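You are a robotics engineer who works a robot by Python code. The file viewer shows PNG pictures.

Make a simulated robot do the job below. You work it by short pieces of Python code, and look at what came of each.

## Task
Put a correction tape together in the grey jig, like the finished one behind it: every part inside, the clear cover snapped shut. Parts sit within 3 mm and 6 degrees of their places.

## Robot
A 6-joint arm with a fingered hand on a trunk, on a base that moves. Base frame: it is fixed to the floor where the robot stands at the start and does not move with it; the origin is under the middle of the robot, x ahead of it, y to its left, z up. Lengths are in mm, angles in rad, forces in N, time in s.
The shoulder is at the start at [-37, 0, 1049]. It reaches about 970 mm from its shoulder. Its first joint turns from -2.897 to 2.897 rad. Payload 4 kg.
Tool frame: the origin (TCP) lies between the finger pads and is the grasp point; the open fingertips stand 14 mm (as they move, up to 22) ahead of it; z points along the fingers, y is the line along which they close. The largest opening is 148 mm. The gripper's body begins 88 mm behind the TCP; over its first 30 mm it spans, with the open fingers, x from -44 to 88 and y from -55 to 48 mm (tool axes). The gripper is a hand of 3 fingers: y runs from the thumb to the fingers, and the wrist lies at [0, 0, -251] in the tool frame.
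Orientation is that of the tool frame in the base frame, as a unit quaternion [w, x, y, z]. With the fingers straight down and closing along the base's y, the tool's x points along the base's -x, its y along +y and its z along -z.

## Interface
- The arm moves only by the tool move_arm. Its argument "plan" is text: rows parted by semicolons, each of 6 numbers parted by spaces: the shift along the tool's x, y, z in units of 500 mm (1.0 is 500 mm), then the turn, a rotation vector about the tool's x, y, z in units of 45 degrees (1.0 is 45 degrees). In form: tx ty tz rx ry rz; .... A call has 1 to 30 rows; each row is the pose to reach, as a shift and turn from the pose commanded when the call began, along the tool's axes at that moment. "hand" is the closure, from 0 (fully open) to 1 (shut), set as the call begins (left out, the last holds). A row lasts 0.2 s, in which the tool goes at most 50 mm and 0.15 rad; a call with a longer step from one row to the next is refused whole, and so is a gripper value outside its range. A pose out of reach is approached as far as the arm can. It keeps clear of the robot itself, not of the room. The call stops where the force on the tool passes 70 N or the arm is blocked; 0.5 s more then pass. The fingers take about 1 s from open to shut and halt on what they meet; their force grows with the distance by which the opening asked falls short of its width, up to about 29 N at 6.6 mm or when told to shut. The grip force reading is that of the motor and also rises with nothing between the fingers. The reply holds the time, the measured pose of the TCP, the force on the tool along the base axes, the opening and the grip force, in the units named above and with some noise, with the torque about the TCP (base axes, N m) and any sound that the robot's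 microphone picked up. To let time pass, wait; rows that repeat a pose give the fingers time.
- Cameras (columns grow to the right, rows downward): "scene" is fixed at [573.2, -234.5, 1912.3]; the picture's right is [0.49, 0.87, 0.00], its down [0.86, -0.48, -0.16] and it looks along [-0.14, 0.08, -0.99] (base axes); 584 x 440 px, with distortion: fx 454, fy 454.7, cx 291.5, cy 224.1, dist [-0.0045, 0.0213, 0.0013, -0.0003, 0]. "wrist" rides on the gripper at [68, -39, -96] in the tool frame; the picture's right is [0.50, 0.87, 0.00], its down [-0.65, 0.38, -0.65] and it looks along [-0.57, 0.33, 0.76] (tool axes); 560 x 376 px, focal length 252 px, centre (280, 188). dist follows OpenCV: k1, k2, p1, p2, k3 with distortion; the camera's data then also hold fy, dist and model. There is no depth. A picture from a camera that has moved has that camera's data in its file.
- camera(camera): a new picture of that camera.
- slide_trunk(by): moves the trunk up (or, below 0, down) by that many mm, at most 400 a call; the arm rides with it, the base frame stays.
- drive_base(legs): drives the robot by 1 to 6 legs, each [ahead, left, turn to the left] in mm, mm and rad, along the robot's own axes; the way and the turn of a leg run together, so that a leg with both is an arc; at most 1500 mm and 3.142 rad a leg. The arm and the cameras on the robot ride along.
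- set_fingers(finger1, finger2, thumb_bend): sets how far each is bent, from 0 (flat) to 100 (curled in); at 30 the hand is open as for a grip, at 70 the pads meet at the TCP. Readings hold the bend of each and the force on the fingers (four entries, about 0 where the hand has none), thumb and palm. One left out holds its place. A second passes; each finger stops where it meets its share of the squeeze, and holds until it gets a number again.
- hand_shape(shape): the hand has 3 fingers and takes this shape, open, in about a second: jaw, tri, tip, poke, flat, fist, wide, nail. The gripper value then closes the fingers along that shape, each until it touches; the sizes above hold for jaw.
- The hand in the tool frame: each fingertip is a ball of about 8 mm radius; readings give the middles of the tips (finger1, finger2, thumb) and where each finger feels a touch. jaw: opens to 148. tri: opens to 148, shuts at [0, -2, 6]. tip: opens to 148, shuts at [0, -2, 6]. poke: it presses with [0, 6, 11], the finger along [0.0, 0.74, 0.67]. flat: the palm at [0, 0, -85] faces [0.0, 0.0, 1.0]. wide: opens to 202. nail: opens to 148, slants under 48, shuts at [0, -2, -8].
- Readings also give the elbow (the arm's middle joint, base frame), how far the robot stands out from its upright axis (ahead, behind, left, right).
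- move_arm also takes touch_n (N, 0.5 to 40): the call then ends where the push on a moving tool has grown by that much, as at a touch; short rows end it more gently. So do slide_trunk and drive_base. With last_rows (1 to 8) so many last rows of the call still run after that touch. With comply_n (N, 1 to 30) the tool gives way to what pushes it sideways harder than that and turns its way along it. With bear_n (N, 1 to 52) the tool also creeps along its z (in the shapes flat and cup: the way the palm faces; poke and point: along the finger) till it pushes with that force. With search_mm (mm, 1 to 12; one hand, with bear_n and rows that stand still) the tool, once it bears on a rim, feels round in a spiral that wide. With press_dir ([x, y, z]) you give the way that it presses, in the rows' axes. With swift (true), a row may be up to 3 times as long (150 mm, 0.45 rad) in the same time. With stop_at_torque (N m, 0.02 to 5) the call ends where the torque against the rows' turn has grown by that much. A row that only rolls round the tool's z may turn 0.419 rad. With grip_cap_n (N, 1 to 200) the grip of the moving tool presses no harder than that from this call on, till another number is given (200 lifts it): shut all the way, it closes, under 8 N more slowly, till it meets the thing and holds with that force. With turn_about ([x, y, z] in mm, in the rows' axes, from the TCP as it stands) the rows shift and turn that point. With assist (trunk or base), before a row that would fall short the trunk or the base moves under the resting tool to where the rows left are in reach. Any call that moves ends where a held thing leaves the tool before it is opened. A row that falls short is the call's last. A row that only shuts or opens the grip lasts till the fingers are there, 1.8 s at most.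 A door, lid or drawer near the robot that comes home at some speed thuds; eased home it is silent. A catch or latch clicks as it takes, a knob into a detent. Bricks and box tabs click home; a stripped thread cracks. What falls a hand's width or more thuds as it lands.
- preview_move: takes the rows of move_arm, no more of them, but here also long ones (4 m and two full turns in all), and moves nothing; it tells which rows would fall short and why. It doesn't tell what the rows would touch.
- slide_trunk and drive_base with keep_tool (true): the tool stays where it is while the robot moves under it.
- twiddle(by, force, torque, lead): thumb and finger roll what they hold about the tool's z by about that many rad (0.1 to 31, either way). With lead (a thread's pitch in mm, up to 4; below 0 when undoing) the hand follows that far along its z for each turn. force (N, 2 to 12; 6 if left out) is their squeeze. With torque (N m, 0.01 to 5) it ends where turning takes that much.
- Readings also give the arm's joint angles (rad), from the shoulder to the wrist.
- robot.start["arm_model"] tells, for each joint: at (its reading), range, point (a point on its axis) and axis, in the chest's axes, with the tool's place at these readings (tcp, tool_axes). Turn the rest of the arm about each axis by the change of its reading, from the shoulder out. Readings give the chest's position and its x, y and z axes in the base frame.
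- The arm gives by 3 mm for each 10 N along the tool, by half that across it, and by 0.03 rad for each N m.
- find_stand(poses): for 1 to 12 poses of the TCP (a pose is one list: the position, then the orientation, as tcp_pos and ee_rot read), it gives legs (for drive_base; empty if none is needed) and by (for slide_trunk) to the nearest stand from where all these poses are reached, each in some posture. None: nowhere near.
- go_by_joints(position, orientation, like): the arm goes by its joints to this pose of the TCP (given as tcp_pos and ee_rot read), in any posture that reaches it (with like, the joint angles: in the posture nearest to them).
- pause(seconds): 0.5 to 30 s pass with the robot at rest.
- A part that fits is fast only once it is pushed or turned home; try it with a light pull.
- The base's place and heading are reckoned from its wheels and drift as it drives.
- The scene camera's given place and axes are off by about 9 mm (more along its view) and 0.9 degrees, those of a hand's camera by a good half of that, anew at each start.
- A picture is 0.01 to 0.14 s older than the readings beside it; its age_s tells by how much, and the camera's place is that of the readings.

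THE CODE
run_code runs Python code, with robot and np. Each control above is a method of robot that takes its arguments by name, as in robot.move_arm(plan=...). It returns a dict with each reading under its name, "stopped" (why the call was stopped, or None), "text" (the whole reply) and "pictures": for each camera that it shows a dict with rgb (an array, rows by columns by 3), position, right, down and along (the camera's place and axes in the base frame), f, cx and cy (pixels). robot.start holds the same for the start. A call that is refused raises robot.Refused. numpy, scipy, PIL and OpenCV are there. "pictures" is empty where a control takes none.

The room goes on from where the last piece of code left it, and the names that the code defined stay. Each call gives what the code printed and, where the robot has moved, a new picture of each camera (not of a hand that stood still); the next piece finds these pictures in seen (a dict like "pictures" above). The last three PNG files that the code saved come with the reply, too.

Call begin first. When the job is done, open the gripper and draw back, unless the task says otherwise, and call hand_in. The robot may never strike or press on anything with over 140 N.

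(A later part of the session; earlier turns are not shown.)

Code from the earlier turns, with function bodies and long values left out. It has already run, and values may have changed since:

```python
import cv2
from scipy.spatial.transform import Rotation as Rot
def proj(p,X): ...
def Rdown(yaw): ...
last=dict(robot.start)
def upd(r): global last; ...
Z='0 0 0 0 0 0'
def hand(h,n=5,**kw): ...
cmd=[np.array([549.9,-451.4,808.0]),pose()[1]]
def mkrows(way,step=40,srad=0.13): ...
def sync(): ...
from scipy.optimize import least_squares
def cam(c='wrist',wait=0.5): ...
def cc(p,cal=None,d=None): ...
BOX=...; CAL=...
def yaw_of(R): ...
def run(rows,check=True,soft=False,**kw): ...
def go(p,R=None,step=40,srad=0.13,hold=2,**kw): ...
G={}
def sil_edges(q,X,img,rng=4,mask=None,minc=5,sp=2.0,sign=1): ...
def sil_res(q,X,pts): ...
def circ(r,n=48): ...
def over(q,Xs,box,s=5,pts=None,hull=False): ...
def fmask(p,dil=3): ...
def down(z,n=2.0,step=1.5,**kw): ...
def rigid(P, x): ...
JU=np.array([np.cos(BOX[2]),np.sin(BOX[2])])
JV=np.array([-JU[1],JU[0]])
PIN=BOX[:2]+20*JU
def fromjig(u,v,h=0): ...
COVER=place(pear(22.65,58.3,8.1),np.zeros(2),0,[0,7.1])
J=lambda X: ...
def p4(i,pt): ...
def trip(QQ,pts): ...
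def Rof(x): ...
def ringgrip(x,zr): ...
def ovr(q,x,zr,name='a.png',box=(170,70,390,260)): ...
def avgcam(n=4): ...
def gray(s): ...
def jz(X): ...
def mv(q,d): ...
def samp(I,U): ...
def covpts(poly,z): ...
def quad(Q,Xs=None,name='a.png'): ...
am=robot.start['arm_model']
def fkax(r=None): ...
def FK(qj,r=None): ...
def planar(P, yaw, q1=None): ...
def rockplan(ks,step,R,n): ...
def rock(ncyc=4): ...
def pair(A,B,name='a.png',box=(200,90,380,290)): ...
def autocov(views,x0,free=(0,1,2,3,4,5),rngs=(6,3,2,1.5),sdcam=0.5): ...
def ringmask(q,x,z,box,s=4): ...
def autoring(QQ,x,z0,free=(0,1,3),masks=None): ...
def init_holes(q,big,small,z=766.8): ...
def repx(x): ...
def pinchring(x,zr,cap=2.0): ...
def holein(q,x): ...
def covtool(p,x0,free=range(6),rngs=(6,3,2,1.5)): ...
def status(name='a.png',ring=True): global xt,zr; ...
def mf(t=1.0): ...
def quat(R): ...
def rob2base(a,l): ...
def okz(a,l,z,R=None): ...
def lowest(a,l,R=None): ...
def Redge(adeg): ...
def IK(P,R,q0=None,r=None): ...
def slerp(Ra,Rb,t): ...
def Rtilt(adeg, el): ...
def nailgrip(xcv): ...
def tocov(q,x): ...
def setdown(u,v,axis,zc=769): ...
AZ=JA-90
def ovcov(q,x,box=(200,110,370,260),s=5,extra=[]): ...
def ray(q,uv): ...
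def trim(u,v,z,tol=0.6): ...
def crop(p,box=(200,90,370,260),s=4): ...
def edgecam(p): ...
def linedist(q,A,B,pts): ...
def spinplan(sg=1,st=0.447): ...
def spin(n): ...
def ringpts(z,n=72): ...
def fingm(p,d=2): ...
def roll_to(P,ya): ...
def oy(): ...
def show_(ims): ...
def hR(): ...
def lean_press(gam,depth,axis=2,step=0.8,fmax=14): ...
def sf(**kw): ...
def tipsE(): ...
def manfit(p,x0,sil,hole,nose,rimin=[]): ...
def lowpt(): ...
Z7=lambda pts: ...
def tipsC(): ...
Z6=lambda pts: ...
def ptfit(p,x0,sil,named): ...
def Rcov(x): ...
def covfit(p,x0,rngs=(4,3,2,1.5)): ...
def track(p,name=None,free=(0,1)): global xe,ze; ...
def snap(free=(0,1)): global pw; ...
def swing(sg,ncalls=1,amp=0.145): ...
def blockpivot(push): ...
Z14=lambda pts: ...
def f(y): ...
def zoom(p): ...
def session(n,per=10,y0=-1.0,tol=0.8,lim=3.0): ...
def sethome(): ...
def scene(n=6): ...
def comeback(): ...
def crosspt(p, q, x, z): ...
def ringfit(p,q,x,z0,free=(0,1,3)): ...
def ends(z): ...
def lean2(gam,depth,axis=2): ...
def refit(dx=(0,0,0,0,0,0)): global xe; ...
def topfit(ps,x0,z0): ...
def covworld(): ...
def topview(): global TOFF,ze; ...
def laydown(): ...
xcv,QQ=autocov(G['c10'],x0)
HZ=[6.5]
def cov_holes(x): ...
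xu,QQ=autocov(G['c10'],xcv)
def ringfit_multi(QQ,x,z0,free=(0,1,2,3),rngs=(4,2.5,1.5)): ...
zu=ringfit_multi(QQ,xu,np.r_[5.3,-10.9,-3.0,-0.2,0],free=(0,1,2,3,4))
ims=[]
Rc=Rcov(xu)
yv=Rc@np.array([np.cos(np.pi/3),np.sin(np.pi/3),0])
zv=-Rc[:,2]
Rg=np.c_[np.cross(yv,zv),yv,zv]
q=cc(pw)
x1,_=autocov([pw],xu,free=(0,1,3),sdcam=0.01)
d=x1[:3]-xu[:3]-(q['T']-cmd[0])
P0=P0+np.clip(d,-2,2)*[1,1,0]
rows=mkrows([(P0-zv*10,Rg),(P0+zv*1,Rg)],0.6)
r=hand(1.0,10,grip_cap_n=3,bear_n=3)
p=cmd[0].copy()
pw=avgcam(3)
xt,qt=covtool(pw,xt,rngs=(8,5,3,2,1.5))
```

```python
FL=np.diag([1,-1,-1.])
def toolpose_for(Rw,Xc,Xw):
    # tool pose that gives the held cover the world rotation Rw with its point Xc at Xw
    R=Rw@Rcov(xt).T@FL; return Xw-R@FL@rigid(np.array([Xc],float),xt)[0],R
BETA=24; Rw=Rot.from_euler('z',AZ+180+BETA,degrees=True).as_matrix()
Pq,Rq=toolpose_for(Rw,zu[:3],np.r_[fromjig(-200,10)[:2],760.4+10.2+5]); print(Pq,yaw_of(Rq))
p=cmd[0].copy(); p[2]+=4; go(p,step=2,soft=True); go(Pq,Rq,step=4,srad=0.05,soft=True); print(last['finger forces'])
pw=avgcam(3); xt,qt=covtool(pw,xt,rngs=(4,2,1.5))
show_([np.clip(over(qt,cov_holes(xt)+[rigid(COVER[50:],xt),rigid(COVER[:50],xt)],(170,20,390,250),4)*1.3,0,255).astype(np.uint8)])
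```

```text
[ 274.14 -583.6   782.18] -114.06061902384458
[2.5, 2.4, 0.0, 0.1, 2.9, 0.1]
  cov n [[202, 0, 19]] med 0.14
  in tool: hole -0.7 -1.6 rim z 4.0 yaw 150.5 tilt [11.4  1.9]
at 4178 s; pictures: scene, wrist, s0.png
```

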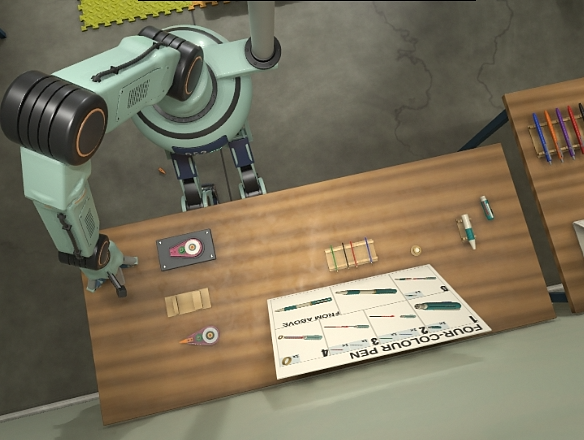

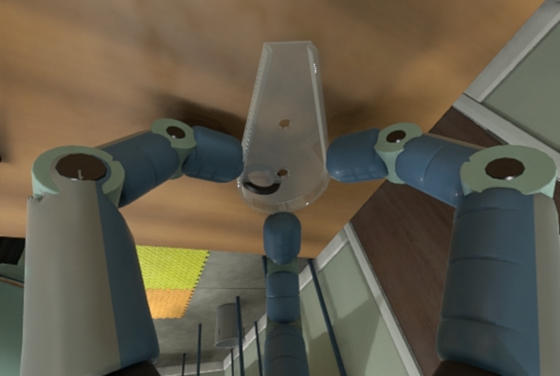

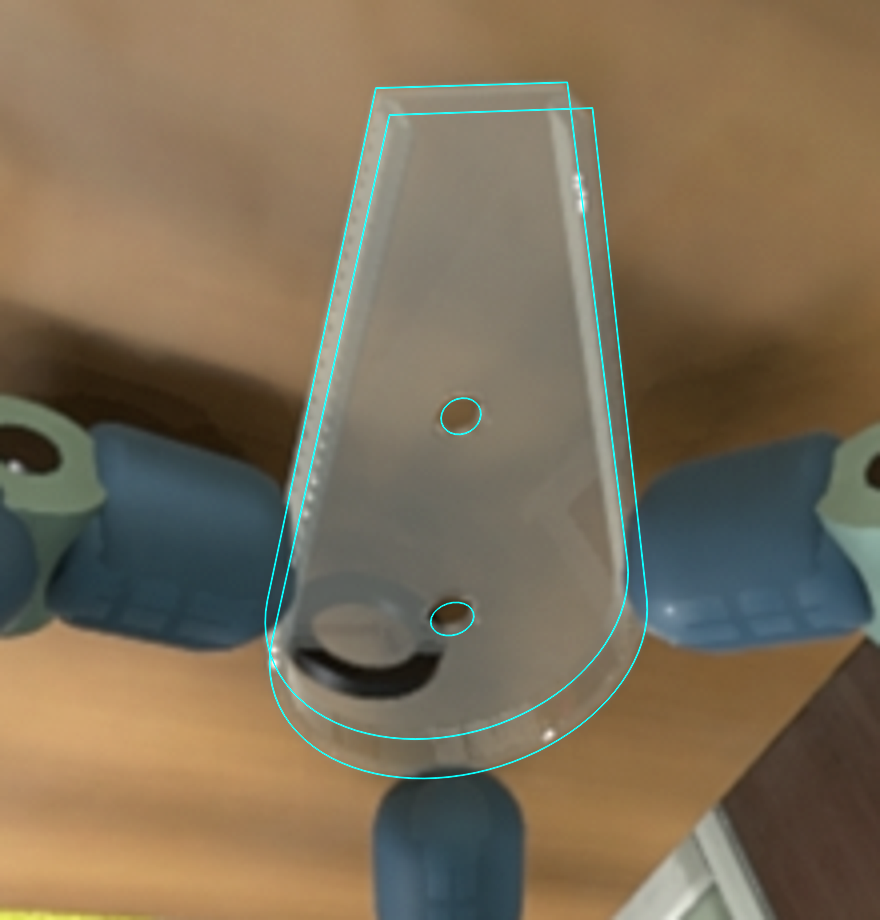

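```python
print(last['text'][:1500])
r1=robot.camera(camera='wrist'); r2=robot.camera(camera='scene')
from PIL import Image
Image.fromarray(r1['pictures']['wrist']['rgb']).resize((1120,752),Image.LANCZOS).save('a.png')
Image.fromarray(r2['pictures']['scene']['rgb']).resize((1168,880),Image.LANCZOS).save('b.png')
```

```text
time_s: 4178.0
tcp_pos: [273.7, -584.3, 781.7]
ee_rot: [0.093, 0.974, -0.208, -0.003]
ft_force: [0.7, 0.5, 0.3]
mean force: [-0.04, 0.04, -0.06]
torque: [-0.01, 0.01, 0.01]
gripper_width: 40.3
gripper_force: 3.1
shape: nail
bend: [63.0, 64.0, 51.0]
finger forces: [2.5, 2.4, 0.0, 0.0, 2.9, 0.0]
fingertips: [[24.9, 13.9, -7.6], [-24.5, 11.6, -8.8], [-0.2, -29.3, -7.9]]
touch: [[23.2, 7.9, -0.1], [-19.9, 10.1, -0.7], [2.3, -24.1, -7.0]]
joint angles: [0.606, 0.457, 0.0, 2.161, -0.176, 0.267, 1.272]
elbow: [211.0, -394.5, 1333.6]
trunk travel left (down, up): [-201.0, 116.0]
robot x, y, heading: [67.0, -231.0, -0.292]
stands out: [397.0, 309.0, 356.0, 323.0]
chest position: [2.4, -211.8, 1054.7]
chest axes: [[0.9419, -0.2846, -0.1786], [0.2892, 0.9573, 0.0], [0.171, -0.0517, 0.9839]]
stops so far: 1, the hardest at 78 N
at 4178 s; pictures: a.png, b.png
```

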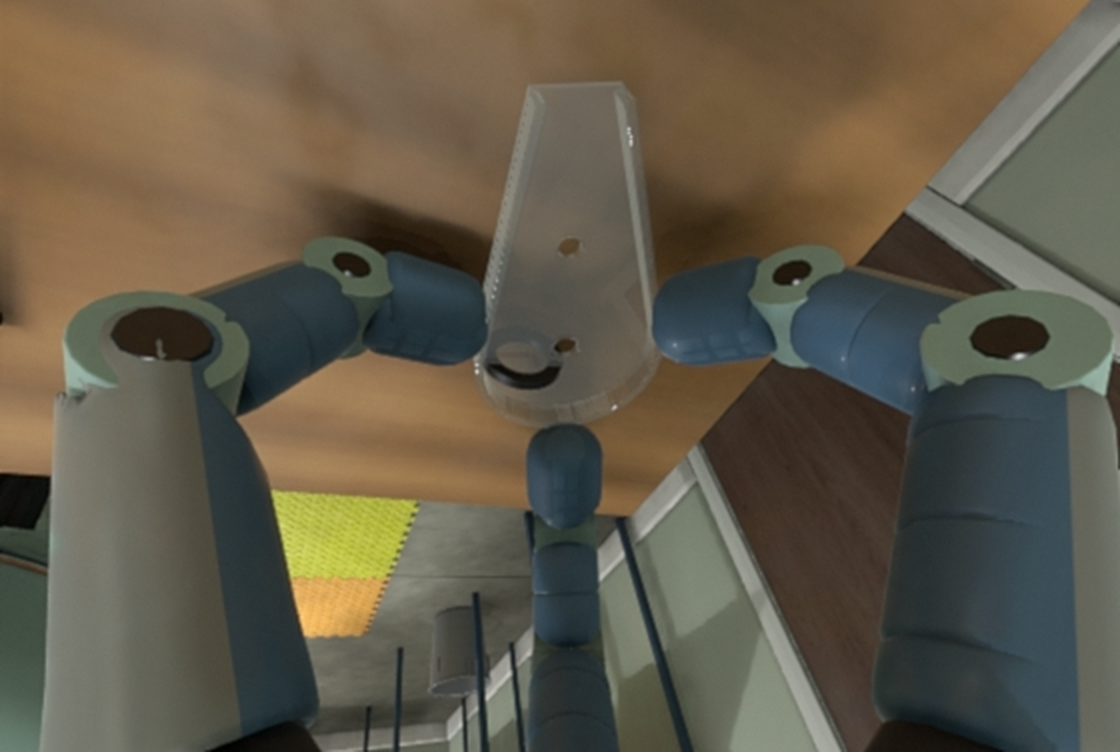

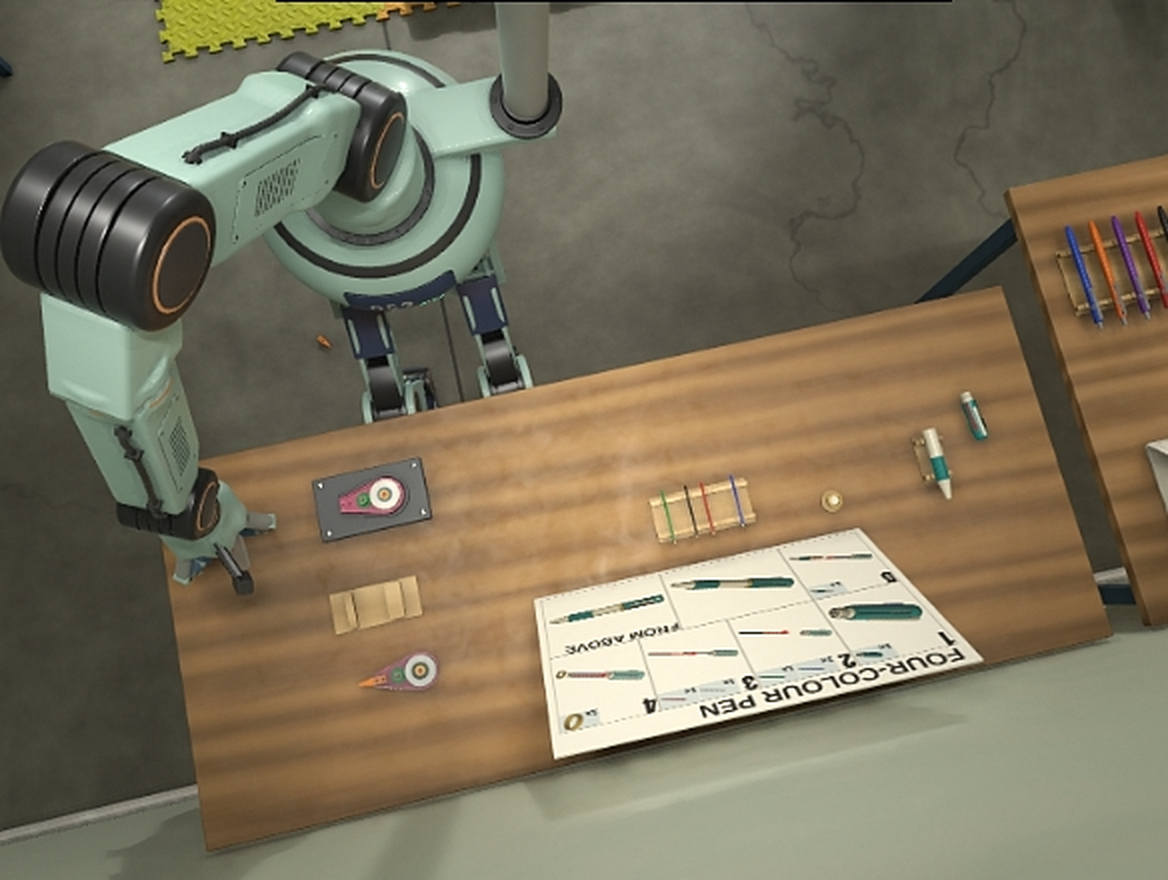

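```python
import dis
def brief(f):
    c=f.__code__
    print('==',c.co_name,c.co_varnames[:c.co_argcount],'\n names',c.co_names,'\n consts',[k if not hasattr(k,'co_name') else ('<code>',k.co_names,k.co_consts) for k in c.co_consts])
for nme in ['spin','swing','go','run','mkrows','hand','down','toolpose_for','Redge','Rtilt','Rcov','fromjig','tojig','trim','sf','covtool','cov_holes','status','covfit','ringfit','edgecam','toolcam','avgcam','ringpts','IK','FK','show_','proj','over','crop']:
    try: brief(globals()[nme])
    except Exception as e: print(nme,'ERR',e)
print(xt,zu,HZ,BETA,AZ,J,JU,JV)
print(cmd)
```

```text
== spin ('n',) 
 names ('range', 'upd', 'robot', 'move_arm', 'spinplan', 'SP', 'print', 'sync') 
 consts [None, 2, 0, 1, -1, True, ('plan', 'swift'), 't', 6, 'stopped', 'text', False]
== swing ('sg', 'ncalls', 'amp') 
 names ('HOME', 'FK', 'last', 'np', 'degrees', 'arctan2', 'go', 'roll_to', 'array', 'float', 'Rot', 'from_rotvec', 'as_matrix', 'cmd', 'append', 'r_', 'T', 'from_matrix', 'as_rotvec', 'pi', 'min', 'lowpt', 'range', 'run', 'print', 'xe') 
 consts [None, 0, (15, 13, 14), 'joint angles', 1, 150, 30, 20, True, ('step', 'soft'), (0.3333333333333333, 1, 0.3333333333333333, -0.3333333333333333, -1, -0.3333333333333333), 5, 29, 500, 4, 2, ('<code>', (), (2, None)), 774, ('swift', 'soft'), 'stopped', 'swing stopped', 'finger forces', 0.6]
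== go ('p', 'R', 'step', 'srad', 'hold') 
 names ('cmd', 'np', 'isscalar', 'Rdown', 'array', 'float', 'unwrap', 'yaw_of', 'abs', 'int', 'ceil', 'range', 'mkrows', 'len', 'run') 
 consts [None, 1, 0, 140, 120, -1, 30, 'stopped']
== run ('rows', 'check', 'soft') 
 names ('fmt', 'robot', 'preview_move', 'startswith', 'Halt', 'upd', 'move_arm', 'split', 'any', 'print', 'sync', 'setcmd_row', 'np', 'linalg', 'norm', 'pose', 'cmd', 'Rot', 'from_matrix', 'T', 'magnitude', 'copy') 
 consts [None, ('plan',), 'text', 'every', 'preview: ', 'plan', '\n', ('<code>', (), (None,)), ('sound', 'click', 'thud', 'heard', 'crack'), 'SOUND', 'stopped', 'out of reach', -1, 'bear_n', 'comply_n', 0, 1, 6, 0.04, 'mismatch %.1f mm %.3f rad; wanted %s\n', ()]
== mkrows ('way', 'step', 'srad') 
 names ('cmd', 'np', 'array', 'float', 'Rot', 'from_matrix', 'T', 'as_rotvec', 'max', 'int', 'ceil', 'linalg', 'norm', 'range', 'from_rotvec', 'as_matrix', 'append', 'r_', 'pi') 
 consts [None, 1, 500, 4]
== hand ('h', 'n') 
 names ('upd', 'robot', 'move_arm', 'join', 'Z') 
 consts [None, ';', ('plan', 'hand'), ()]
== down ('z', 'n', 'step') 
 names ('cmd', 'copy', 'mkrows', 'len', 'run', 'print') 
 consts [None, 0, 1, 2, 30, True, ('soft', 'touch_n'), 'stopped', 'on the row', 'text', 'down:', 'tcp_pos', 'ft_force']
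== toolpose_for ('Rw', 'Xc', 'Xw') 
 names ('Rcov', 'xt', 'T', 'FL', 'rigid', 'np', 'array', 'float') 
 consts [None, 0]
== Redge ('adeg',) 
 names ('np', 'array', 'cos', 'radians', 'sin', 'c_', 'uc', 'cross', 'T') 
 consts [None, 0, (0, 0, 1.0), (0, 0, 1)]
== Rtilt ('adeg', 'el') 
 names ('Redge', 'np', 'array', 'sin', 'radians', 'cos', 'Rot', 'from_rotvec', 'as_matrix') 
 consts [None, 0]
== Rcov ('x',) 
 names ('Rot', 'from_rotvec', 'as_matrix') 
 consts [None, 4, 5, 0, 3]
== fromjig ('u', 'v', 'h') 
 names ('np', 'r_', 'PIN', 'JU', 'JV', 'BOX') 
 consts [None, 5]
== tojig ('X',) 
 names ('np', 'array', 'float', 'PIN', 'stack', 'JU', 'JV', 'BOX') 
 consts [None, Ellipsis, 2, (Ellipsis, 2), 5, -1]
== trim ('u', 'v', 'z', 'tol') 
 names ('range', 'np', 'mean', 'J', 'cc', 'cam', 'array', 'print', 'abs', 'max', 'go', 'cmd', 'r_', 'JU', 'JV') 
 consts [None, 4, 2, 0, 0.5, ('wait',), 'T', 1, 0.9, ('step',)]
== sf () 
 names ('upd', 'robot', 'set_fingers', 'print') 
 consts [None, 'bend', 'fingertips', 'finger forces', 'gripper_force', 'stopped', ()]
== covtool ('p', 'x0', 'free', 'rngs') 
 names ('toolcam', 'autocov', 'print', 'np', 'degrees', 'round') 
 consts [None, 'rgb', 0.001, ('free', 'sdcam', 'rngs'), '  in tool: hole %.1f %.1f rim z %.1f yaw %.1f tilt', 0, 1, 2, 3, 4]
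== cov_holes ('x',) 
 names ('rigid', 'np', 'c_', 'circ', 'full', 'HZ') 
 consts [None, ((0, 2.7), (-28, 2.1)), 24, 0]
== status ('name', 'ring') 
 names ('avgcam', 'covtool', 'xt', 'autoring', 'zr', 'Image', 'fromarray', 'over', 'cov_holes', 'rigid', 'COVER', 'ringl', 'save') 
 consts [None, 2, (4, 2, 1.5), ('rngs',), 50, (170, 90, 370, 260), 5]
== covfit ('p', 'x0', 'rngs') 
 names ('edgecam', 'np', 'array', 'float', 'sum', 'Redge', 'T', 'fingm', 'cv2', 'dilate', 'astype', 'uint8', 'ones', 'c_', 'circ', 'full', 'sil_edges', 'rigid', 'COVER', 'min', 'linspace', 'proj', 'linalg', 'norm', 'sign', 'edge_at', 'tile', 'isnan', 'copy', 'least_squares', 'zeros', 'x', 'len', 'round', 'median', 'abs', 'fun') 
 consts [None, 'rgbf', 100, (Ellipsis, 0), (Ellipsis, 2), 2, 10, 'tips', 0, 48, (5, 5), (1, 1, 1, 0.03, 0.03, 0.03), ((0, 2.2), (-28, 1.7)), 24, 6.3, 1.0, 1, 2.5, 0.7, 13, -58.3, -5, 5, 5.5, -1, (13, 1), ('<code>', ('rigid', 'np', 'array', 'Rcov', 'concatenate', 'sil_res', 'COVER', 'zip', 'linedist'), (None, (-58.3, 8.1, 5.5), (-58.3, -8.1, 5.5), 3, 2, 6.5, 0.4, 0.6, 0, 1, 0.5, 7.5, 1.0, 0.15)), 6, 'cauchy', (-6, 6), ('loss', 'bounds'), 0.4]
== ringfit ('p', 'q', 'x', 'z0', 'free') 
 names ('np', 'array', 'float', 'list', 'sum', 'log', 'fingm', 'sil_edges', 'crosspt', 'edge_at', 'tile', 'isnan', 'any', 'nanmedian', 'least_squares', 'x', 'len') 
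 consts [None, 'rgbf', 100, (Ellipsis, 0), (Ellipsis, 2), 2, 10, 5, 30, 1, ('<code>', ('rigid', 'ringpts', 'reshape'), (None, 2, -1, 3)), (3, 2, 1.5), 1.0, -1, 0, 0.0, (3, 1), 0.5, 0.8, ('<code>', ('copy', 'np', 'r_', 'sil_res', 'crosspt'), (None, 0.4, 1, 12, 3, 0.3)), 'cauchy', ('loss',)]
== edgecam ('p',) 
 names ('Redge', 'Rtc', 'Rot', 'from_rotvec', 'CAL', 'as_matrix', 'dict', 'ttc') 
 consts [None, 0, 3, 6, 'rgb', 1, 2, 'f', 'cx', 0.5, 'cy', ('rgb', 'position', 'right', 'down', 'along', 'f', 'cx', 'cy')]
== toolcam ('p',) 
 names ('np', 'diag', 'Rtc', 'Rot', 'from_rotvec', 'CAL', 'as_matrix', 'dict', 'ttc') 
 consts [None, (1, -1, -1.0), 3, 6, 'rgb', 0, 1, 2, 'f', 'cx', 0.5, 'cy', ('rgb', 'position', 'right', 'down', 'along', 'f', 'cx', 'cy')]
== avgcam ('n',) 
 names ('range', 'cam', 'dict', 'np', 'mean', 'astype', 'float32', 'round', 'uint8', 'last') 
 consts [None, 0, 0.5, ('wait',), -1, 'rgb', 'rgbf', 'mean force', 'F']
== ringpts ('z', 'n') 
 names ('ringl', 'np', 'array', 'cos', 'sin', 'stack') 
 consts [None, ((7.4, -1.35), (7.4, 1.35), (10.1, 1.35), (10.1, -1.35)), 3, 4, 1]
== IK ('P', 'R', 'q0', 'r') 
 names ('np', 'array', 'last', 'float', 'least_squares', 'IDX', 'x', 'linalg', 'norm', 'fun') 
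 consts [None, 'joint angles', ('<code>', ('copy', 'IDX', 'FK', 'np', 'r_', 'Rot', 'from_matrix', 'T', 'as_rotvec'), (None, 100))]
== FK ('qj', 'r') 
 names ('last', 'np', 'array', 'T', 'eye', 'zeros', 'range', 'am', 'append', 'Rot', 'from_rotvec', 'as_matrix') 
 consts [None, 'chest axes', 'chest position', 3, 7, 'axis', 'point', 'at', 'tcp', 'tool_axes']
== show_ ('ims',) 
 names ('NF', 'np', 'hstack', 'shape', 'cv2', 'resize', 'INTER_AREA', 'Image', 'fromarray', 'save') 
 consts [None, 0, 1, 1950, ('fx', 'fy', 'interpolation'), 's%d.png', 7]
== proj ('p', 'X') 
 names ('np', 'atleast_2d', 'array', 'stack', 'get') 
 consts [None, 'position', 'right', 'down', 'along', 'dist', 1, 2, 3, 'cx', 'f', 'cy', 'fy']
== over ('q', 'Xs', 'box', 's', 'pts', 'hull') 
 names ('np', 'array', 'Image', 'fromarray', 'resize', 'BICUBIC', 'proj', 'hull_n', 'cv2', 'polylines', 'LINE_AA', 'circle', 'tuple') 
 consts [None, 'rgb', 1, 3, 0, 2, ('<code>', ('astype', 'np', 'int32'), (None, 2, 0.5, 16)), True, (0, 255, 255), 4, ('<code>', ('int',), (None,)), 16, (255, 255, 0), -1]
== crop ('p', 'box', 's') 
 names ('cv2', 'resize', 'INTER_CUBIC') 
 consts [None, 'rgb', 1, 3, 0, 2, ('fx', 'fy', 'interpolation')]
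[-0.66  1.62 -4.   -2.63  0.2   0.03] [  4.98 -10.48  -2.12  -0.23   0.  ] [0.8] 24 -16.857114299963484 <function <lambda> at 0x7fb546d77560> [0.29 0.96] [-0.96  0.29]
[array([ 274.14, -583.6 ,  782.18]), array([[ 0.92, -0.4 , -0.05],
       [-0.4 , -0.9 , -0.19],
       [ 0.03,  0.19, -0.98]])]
at 4178 s; pictures: none, as the robot has not moved
```

```python
for sg in (1,-1):
    print(spinplan(sg) if callable(spinplan) else spinplan)
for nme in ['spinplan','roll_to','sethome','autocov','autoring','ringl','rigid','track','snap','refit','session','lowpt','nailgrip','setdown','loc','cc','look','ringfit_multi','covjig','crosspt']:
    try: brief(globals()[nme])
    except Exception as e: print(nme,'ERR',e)
print(am)
print(FL, PIN, BOX, CAL)
```

```text
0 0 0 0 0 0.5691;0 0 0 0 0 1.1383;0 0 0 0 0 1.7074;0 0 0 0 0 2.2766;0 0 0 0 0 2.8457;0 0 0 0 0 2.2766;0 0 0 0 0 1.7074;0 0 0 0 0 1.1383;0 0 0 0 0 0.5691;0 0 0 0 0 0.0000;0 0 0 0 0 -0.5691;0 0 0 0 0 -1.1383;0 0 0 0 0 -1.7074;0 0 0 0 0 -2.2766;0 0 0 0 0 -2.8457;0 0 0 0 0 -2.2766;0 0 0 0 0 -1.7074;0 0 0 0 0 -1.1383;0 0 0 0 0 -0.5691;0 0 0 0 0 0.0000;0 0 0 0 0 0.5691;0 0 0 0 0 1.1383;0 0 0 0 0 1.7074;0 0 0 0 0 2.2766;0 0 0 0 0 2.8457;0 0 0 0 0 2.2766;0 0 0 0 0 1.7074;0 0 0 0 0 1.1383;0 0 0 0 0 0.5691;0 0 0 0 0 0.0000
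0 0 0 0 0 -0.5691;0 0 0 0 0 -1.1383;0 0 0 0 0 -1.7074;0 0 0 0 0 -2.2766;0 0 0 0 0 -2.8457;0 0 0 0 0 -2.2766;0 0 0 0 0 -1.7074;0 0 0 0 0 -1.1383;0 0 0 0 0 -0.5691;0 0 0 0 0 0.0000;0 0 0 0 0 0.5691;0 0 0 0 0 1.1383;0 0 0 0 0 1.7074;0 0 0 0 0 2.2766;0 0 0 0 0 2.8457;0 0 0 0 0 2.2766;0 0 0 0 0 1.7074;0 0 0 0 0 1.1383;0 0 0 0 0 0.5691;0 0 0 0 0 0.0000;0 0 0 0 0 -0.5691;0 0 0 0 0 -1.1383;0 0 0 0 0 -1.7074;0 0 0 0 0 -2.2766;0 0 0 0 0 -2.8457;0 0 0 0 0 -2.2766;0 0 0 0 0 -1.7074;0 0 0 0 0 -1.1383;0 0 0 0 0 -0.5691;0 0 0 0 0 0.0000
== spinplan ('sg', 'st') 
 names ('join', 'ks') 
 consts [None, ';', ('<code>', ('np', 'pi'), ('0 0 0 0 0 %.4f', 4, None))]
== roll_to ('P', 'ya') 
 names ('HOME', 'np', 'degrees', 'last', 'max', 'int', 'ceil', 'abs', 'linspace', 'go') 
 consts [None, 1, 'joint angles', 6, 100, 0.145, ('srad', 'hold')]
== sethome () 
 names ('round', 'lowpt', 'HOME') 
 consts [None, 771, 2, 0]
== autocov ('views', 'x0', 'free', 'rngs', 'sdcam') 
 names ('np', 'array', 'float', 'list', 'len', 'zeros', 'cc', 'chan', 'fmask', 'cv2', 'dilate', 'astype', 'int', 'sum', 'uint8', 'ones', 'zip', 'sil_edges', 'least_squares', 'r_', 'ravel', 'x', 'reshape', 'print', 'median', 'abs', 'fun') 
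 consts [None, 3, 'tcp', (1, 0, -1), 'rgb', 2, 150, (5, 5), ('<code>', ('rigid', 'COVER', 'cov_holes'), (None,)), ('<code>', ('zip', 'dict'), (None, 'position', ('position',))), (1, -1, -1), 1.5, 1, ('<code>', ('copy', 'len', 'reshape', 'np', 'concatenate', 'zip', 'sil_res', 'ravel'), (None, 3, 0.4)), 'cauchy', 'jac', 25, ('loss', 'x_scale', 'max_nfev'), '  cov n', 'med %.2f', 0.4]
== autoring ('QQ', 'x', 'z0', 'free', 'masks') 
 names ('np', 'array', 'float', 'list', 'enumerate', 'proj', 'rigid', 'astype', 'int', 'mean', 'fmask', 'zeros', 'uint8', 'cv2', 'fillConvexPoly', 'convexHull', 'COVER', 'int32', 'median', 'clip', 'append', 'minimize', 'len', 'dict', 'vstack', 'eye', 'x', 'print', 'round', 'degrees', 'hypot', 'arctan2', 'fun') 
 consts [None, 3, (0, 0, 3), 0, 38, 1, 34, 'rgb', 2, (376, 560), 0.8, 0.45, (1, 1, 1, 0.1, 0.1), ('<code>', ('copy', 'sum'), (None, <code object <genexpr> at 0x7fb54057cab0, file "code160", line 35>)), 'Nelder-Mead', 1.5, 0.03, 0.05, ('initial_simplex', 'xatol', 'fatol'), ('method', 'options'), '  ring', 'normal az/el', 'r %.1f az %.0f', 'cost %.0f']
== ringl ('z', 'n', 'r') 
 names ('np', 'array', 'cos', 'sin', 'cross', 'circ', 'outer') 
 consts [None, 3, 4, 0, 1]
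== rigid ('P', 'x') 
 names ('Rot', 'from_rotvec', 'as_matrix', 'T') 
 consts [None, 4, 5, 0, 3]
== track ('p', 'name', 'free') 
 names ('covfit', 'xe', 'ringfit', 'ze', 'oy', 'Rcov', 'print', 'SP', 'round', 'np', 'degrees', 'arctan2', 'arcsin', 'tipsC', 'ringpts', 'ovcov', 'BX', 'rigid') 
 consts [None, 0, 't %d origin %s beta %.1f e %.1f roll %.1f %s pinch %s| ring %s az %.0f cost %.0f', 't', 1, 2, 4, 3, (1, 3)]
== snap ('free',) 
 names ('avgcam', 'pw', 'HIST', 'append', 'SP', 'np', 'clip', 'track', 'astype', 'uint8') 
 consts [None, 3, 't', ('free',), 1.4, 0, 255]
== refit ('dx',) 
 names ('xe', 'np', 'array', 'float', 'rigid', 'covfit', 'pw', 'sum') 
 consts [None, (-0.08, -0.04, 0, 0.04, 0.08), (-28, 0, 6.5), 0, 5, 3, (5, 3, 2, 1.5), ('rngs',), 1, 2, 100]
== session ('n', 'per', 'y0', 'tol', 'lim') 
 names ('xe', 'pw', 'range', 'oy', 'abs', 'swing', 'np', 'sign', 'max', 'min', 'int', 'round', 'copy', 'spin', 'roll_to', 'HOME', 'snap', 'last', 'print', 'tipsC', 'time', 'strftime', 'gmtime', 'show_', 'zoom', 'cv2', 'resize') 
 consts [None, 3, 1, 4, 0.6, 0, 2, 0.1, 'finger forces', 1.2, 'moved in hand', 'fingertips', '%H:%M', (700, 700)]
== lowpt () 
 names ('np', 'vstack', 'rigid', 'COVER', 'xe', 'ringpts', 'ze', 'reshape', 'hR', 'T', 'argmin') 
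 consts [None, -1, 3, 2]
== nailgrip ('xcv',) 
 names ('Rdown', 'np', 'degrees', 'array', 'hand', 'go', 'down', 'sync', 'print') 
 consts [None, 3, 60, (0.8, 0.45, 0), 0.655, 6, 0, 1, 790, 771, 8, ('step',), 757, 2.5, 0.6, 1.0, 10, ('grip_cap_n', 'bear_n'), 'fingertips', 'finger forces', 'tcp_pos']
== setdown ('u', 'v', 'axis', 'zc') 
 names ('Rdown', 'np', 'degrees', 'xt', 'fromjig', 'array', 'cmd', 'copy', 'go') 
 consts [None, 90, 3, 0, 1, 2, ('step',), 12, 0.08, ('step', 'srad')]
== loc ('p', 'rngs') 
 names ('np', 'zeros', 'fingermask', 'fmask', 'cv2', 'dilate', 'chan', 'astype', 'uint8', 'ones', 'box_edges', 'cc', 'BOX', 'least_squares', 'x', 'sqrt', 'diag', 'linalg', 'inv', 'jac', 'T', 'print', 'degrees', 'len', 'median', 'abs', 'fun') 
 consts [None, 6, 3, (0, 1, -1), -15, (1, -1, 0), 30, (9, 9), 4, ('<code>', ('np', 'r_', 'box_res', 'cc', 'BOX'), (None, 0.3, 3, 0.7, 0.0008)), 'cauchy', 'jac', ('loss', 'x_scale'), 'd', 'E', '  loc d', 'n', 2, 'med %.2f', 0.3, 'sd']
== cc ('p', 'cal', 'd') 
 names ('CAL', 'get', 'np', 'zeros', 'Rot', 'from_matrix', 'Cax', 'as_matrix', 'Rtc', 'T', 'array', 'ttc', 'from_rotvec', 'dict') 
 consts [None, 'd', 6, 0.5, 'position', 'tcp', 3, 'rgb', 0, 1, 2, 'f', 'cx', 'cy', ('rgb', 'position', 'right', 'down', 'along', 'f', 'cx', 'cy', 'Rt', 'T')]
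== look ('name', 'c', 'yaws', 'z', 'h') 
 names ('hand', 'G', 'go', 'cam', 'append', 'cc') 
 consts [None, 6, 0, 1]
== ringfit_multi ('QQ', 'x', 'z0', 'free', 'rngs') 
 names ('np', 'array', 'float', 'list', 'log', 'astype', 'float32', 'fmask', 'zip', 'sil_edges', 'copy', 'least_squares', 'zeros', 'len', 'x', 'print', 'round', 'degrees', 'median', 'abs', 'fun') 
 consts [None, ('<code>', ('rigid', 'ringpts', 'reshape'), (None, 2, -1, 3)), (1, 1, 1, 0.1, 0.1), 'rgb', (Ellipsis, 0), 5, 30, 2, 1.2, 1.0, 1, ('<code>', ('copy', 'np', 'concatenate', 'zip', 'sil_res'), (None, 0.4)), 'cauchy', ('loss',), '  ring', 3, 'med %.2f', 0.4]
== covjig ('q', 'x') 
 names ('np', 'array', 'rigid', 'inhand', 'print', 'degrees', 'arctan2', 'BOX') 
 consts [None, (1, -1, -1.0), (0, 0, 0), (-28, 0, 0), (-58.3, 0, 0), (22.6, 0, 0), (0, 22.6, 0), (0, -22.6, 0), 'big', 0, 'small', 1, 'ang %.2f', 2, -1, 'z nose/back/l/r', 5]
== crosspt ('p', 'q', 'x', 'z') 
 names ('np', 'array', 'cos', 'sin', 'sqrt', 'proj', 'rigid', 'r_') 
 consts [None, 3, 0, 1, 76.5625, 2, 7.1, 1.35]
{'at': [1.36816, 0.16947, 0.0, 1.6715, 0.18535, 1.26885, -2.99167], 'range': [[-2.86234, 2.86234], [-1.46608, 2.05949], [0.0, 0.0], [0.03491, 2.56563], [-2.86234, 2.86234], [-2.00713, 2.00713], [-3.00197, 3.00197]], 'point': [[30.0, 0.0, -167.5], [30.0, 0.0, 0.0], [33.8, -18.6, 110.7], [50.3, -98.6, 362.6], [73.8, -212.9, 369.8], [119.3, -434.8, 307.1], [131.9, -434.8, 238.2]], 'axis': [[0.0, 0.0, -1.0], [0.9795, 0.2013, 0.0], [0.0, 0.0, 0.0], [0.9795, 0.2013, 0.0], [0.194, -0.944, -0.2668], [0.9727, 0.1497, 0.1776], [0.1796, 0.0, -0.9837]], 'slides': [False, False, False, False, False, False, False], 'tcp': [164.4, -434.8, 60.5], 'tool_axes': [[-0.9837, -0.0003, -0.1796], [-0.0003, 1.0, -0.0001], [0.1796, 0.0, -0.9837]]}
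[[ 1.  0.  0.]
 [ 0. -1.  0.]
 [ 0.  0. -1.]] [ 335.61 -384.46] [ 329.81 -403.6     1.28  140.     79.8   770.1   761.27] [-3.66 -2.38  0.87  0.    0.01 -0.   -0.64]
at 4178 s; pictures: none, as the robot has not moved
```

```python
Rz=lambda a: Rot.from_euler('z',a,degrees=True).as_matrix()
Xc=np.array([zu[0],zu[1],0.])
P,R=toolpose_for(Rz(AZ+180+BETA),Xc,np.r_[fromjig(-200,10,0)[:2],778])
print(P,R,cmd[0])
P,R=toolpose_for(Rz(AZ+180+13),Xc,np.r_[fromjig(-205,108,0)[:2],785])
print(P,R,yaw_of(R))
print(IK(P,R))
print(fromjig(0,0,0), J(np.array([274.1,-583.6,782.2])))
p=avgcam(3)
xt2=covtool(p,xt,rngs=(3,2,1.5))
print(xt,xt2)
```

```text
[ 274.47 -583.68  782.26] [[ 0.93 -0.38 -0.04]
 [-0.38 -0.91 -0.19]
 [ 0.03  0.2  -0.98]] [ 274.14 -583.6   782.18]
[ 177.07 -561.07  789.26] [[ 0.84 -0.54 -0.08]
 [-0.55 -0.82 -0.18]
 [ 0.03  0.2  -0.98]] -123.51991707536786
(array([ 0.77,  0.37,  0.  ,  2.38, -0.27,  0.14,  1.37]), np.float64(4.3551281738933943e-13))
[ 335.61 -384.46  770.1 ] [-208.4    1.1  782.2]
  cov n [[193, 0, 15]] med 0.14
  in tool: hole -0.7 -1.6 rim z 4.0 yaw 150.6 tilt [11.4  2. ]
[-0.66  1.62 -4.   -2.63  0.2   0.03] (array([-0.68,  1.63, -4.  , -2.63,  0.2 ,  0.03]), {'rgb': array([[[128,  99,  67],
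        [128,  98,  67],
        [126,  97,  65],
        ...,
        [ 94,  95,  91],
        [ 96,  97,  92],
        [ 98,  98,  95]],

       [[131, 101,  68],
        [129, 100,  67],
        [128,  99,  66],
        ...,
        [ 85,  87,  81],
        [ 82,  83,  79],
        [ 79,  80,  76]],

       [[132, 102,  68],
        [131, 101,  67],
        [130, 101,  67],
        ...,
        [ 86,  87,  82],
        [ 82,  83,  78],
        [ 79,  79,  75]],

       ...,

       [[102, 124, 109],
        [102, 123, 109],
        [102, 123, 109],
        ...,
        [103, 105,  95],
        [103, 105,  95],
        [104, 105,  96]],

       [[102, 125, 111],
        [102, 124, 110],
        [102, 124, 111],
        ...,
        [103, 105,  96],
        [103, 105,  96],
        [103, 105,  96]],

       [[104, 126, 112],
        [103, 126, 112],
        [103, 125, 111],
        ...,
        [103, 106,  97],
        [104, 106,  97],
        [105, 107,  98]]], shape=(376, 560, 3), dtype=uint8), 'position': array([63.64, 41.58, 94.43]), 'right': array([ 0.51, -0.86,  0.01]), 'down': array([-0.65, -0.38,  0.65]), 'along': array([-0.56, -0.34, -0.76]), 'f': np.float64(251.0617851366217), 'cx': 279.5, 'cy': 187.5})
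at 4179 s; pictures: scene, wrist
```

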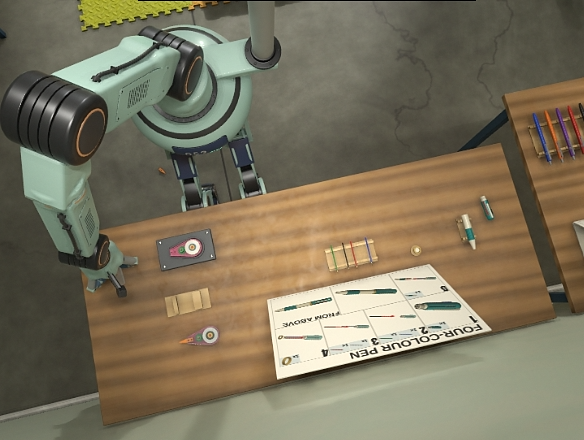

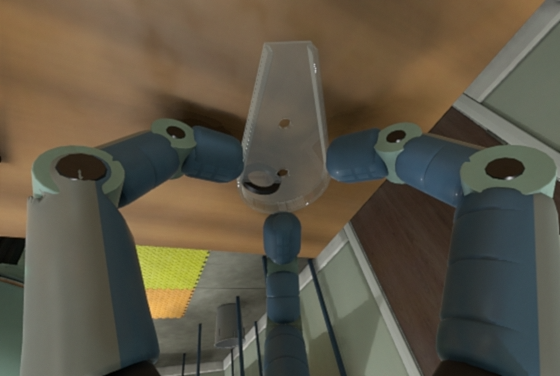

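```python
P,R=toolpose_for(Rz(AZ+180+13),Xc,np.r_[fromjig(-205,107,0)[:2],778])
go(P,R,step=8,srad=0.03)
print(last['joint angles'],last['tcp_pos'],last['finger forces'])
p=avgcam(3)
q=cc(p)
edge=np.array([np.r_[fromjig(u,100,0)[:2],760.3] for u in np.linspace(-280,-100,19)])
im=cv2.resize(p['rgb'],None,fx=3,fy=3,interpolation=cv2.INTER_CUBIC)
for X in proj(q,edge):
    cv2.circle(im,(int((X[0]+.5)*3),int((X[1]+.5)*3)),3,(255,255,0),-1)
Image.fromarray(im[300:900,300:1400]).save('a.png')
```

```text
[0.764, 0.394, 0.0, 2.382, -0.283, 0.122, 1.396] [178.2, -560.9, 780.7] [2.5, 2.3, 0.0, 0.0, 2.8, 0.0]
at 4182 s; pictures: scene, wrist, a.png
```

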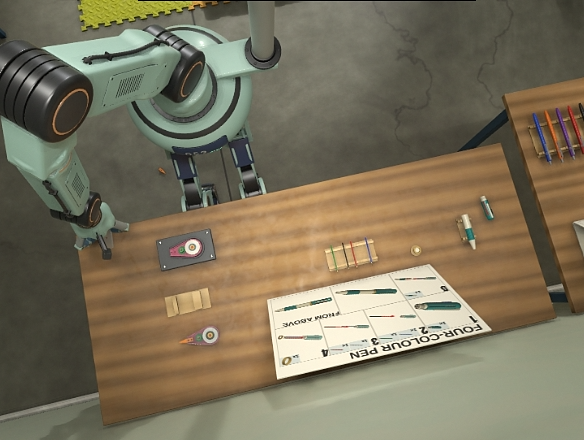

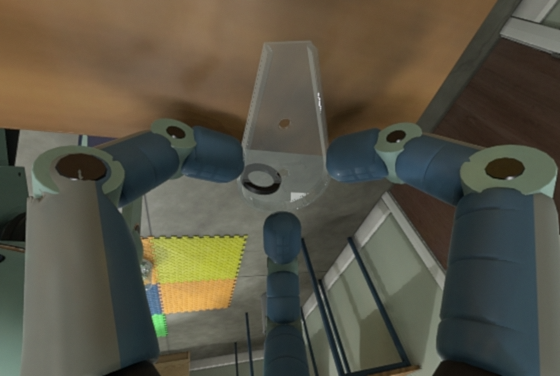

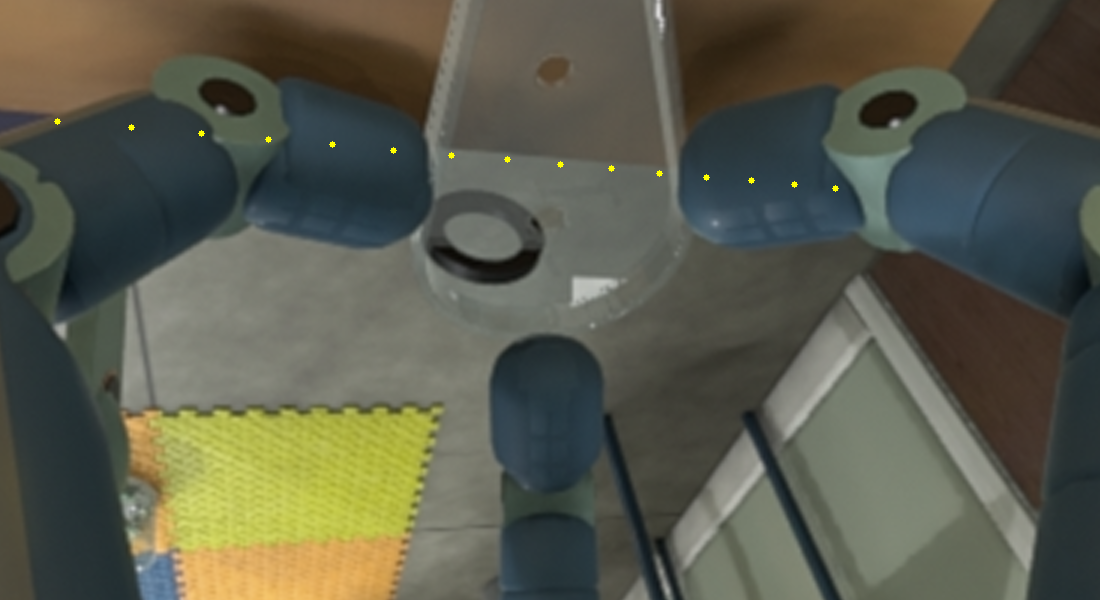

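```python
P,R=toolpose_for(Rz(AZ+180+13),Xc,np.r_[fromjig(-205,104,0)[:2],778])
go(P,R,step=4,srad=0.03)
go(P-np.array([0,0,3.]),R,step=3,srad=0.03)
down(P[2]-19,n=0.8,step=0.8)
print(last['stopped'],last['finger forces'],last['joint angles'])
p=avgcam(3)
Image.fromarray(crop(p,(150,20,420,260),4)).save('a.png')
print(p['F'])
```

```text
down: [181.3, -562.0, 764.7] [-0.7, 0.2, -0.2] stopped in row 19: the force on the tool changed by as much as was asked; the commanded pose now lies on the row's line, as far along as the tool got
stopped in row 19: the force on the tool changed by as much as was asked; the commanded pose now lies on the row's line, as far along as the tool got [2.6, 2.3, 0.0, 0.0, 3.5, 0.0] [0.752, 0.445, 0.0, 2.368, -0.429, 0.091, 1.555]
[-0.33, 0.17, 0.04]
at 4188 s; pictures: scene, wrist, a.png
```

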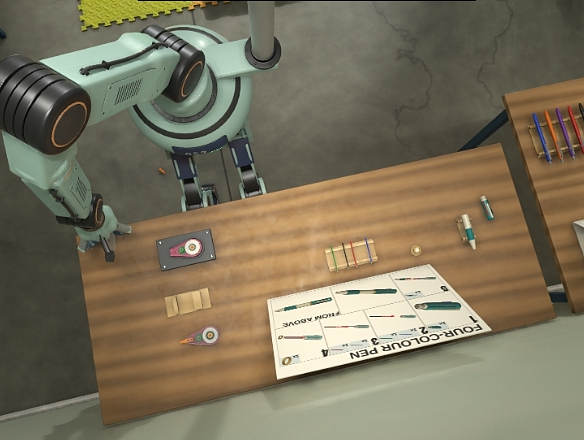

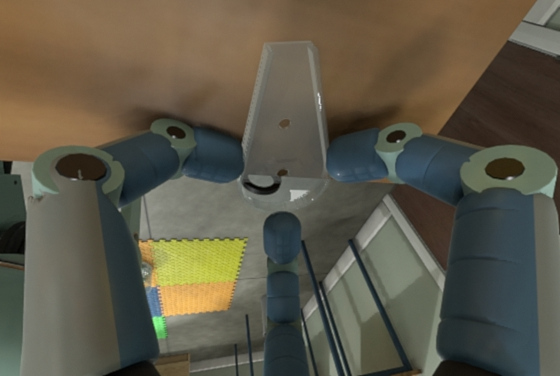

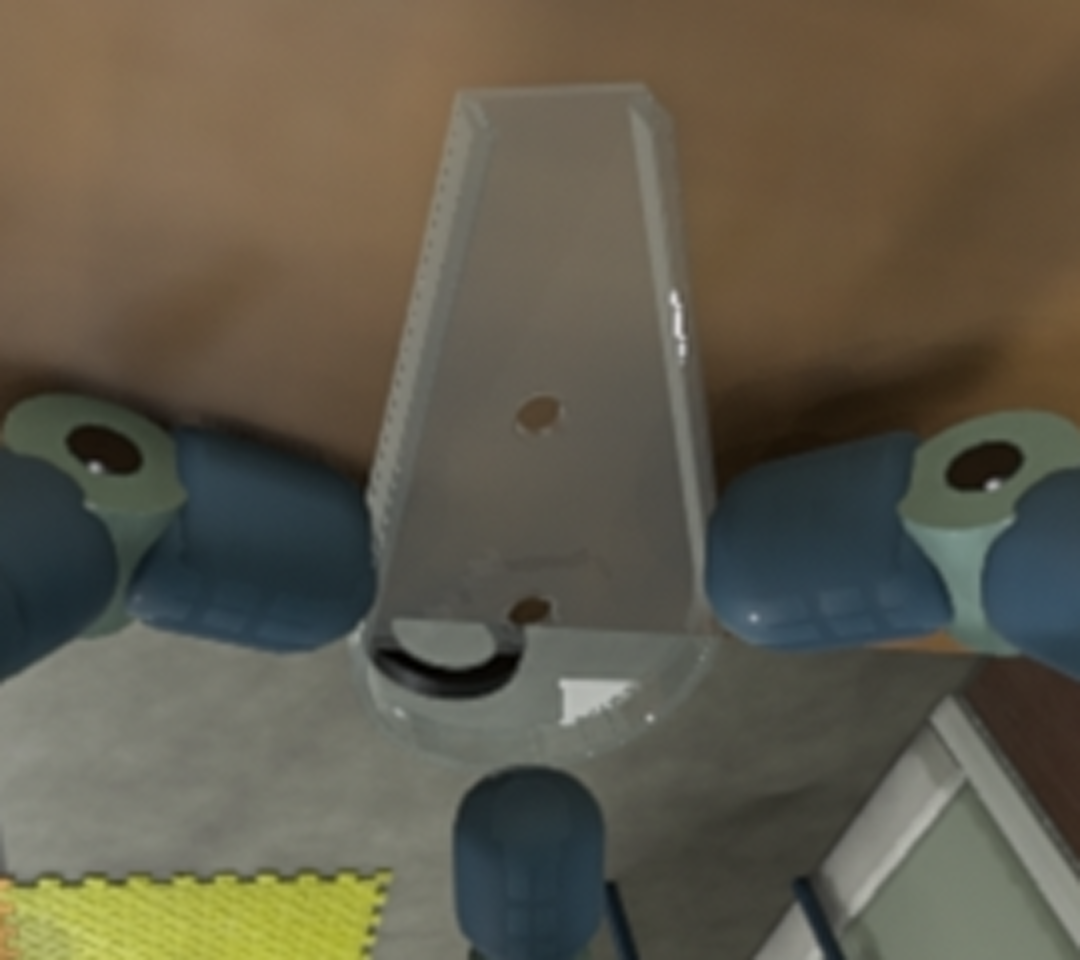

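```python
go(cmd[0]+np.r_[0.3*JV,-0.4],cmd[1],step=1)
hand(0.64,6)
print(last['fingertips'],last['finger forces'],last['mean force'])
p=avgcam(2)
a=crop(p,(150,20,420,260),3)
hand(0.58,5)
print(last['fingertips'],last['finger forces'],last['mean force'])
p=avgcam(2)
show_([a,crop(p,(150,20,420,260),3)])
```

```text
[[30.6, 16.9, -5.6], [-30.1, 17.4, -4.9], [-0.4, -32.6, -8.8]] [0.0, 0.1, 0.0, 0.1, 6.9, 0.1] [-0.6, -1.77, 4.82]
[[33.4, 18.8, 0.2], [-34.1, 19.8, -0.1], [-0.1, -29.8, -8.1]] [0.0, 0.1, 0.0, 0.1, 15.9, 0.1] [-0.25, -2.14, 10.79]
at 4194 s; pictures: scene, wrist, s1.png
```

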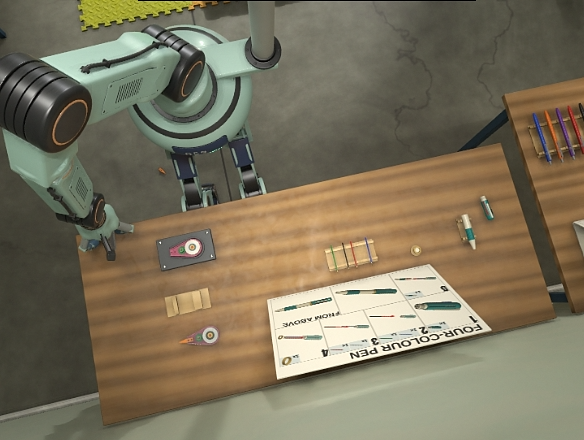

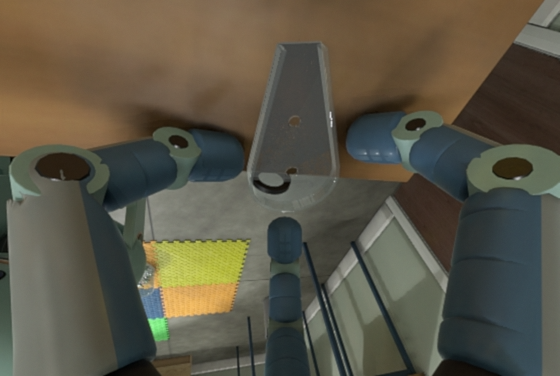

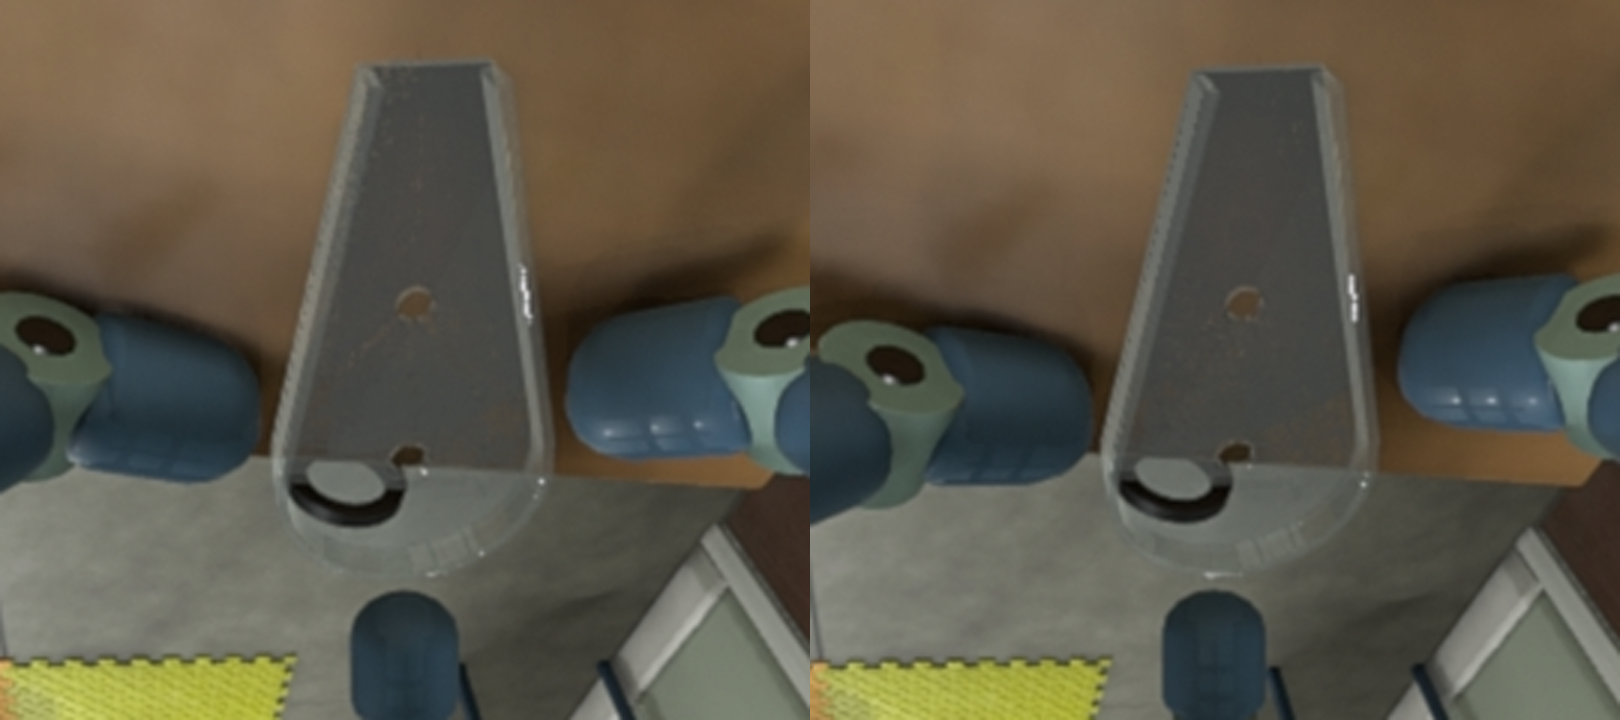

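```python
go(cmd[0]+np.array([0,0,10.]),cmd[1],step=1.2)
print(last['fingertips'],last['finger forces'],last['mean force'])
go(cmd[0]+np.array([0,0,40.]),cmd[1],step=8)
go(cmd[0],Rdown(-124),srad=0.05)
p=avgcam(2)
show_([crop(p,(150,20,420,300),3)])
print(last['joint angles'])
```

```text
[[33.4, 18.8, 0.2], [-34.1, 19.8, -0.1], [0.1, -38.7, -0.9]] [0.1, 0.0, 0.0, 0.0, 7.6, 0.0] [-0.78, -1.21, 6.53]
[0.88, 0.347, 0.0, 2.274, 0.342, 0.431, 0.689]
at 4201 s; pictures: scene, wrist, s2.png
```

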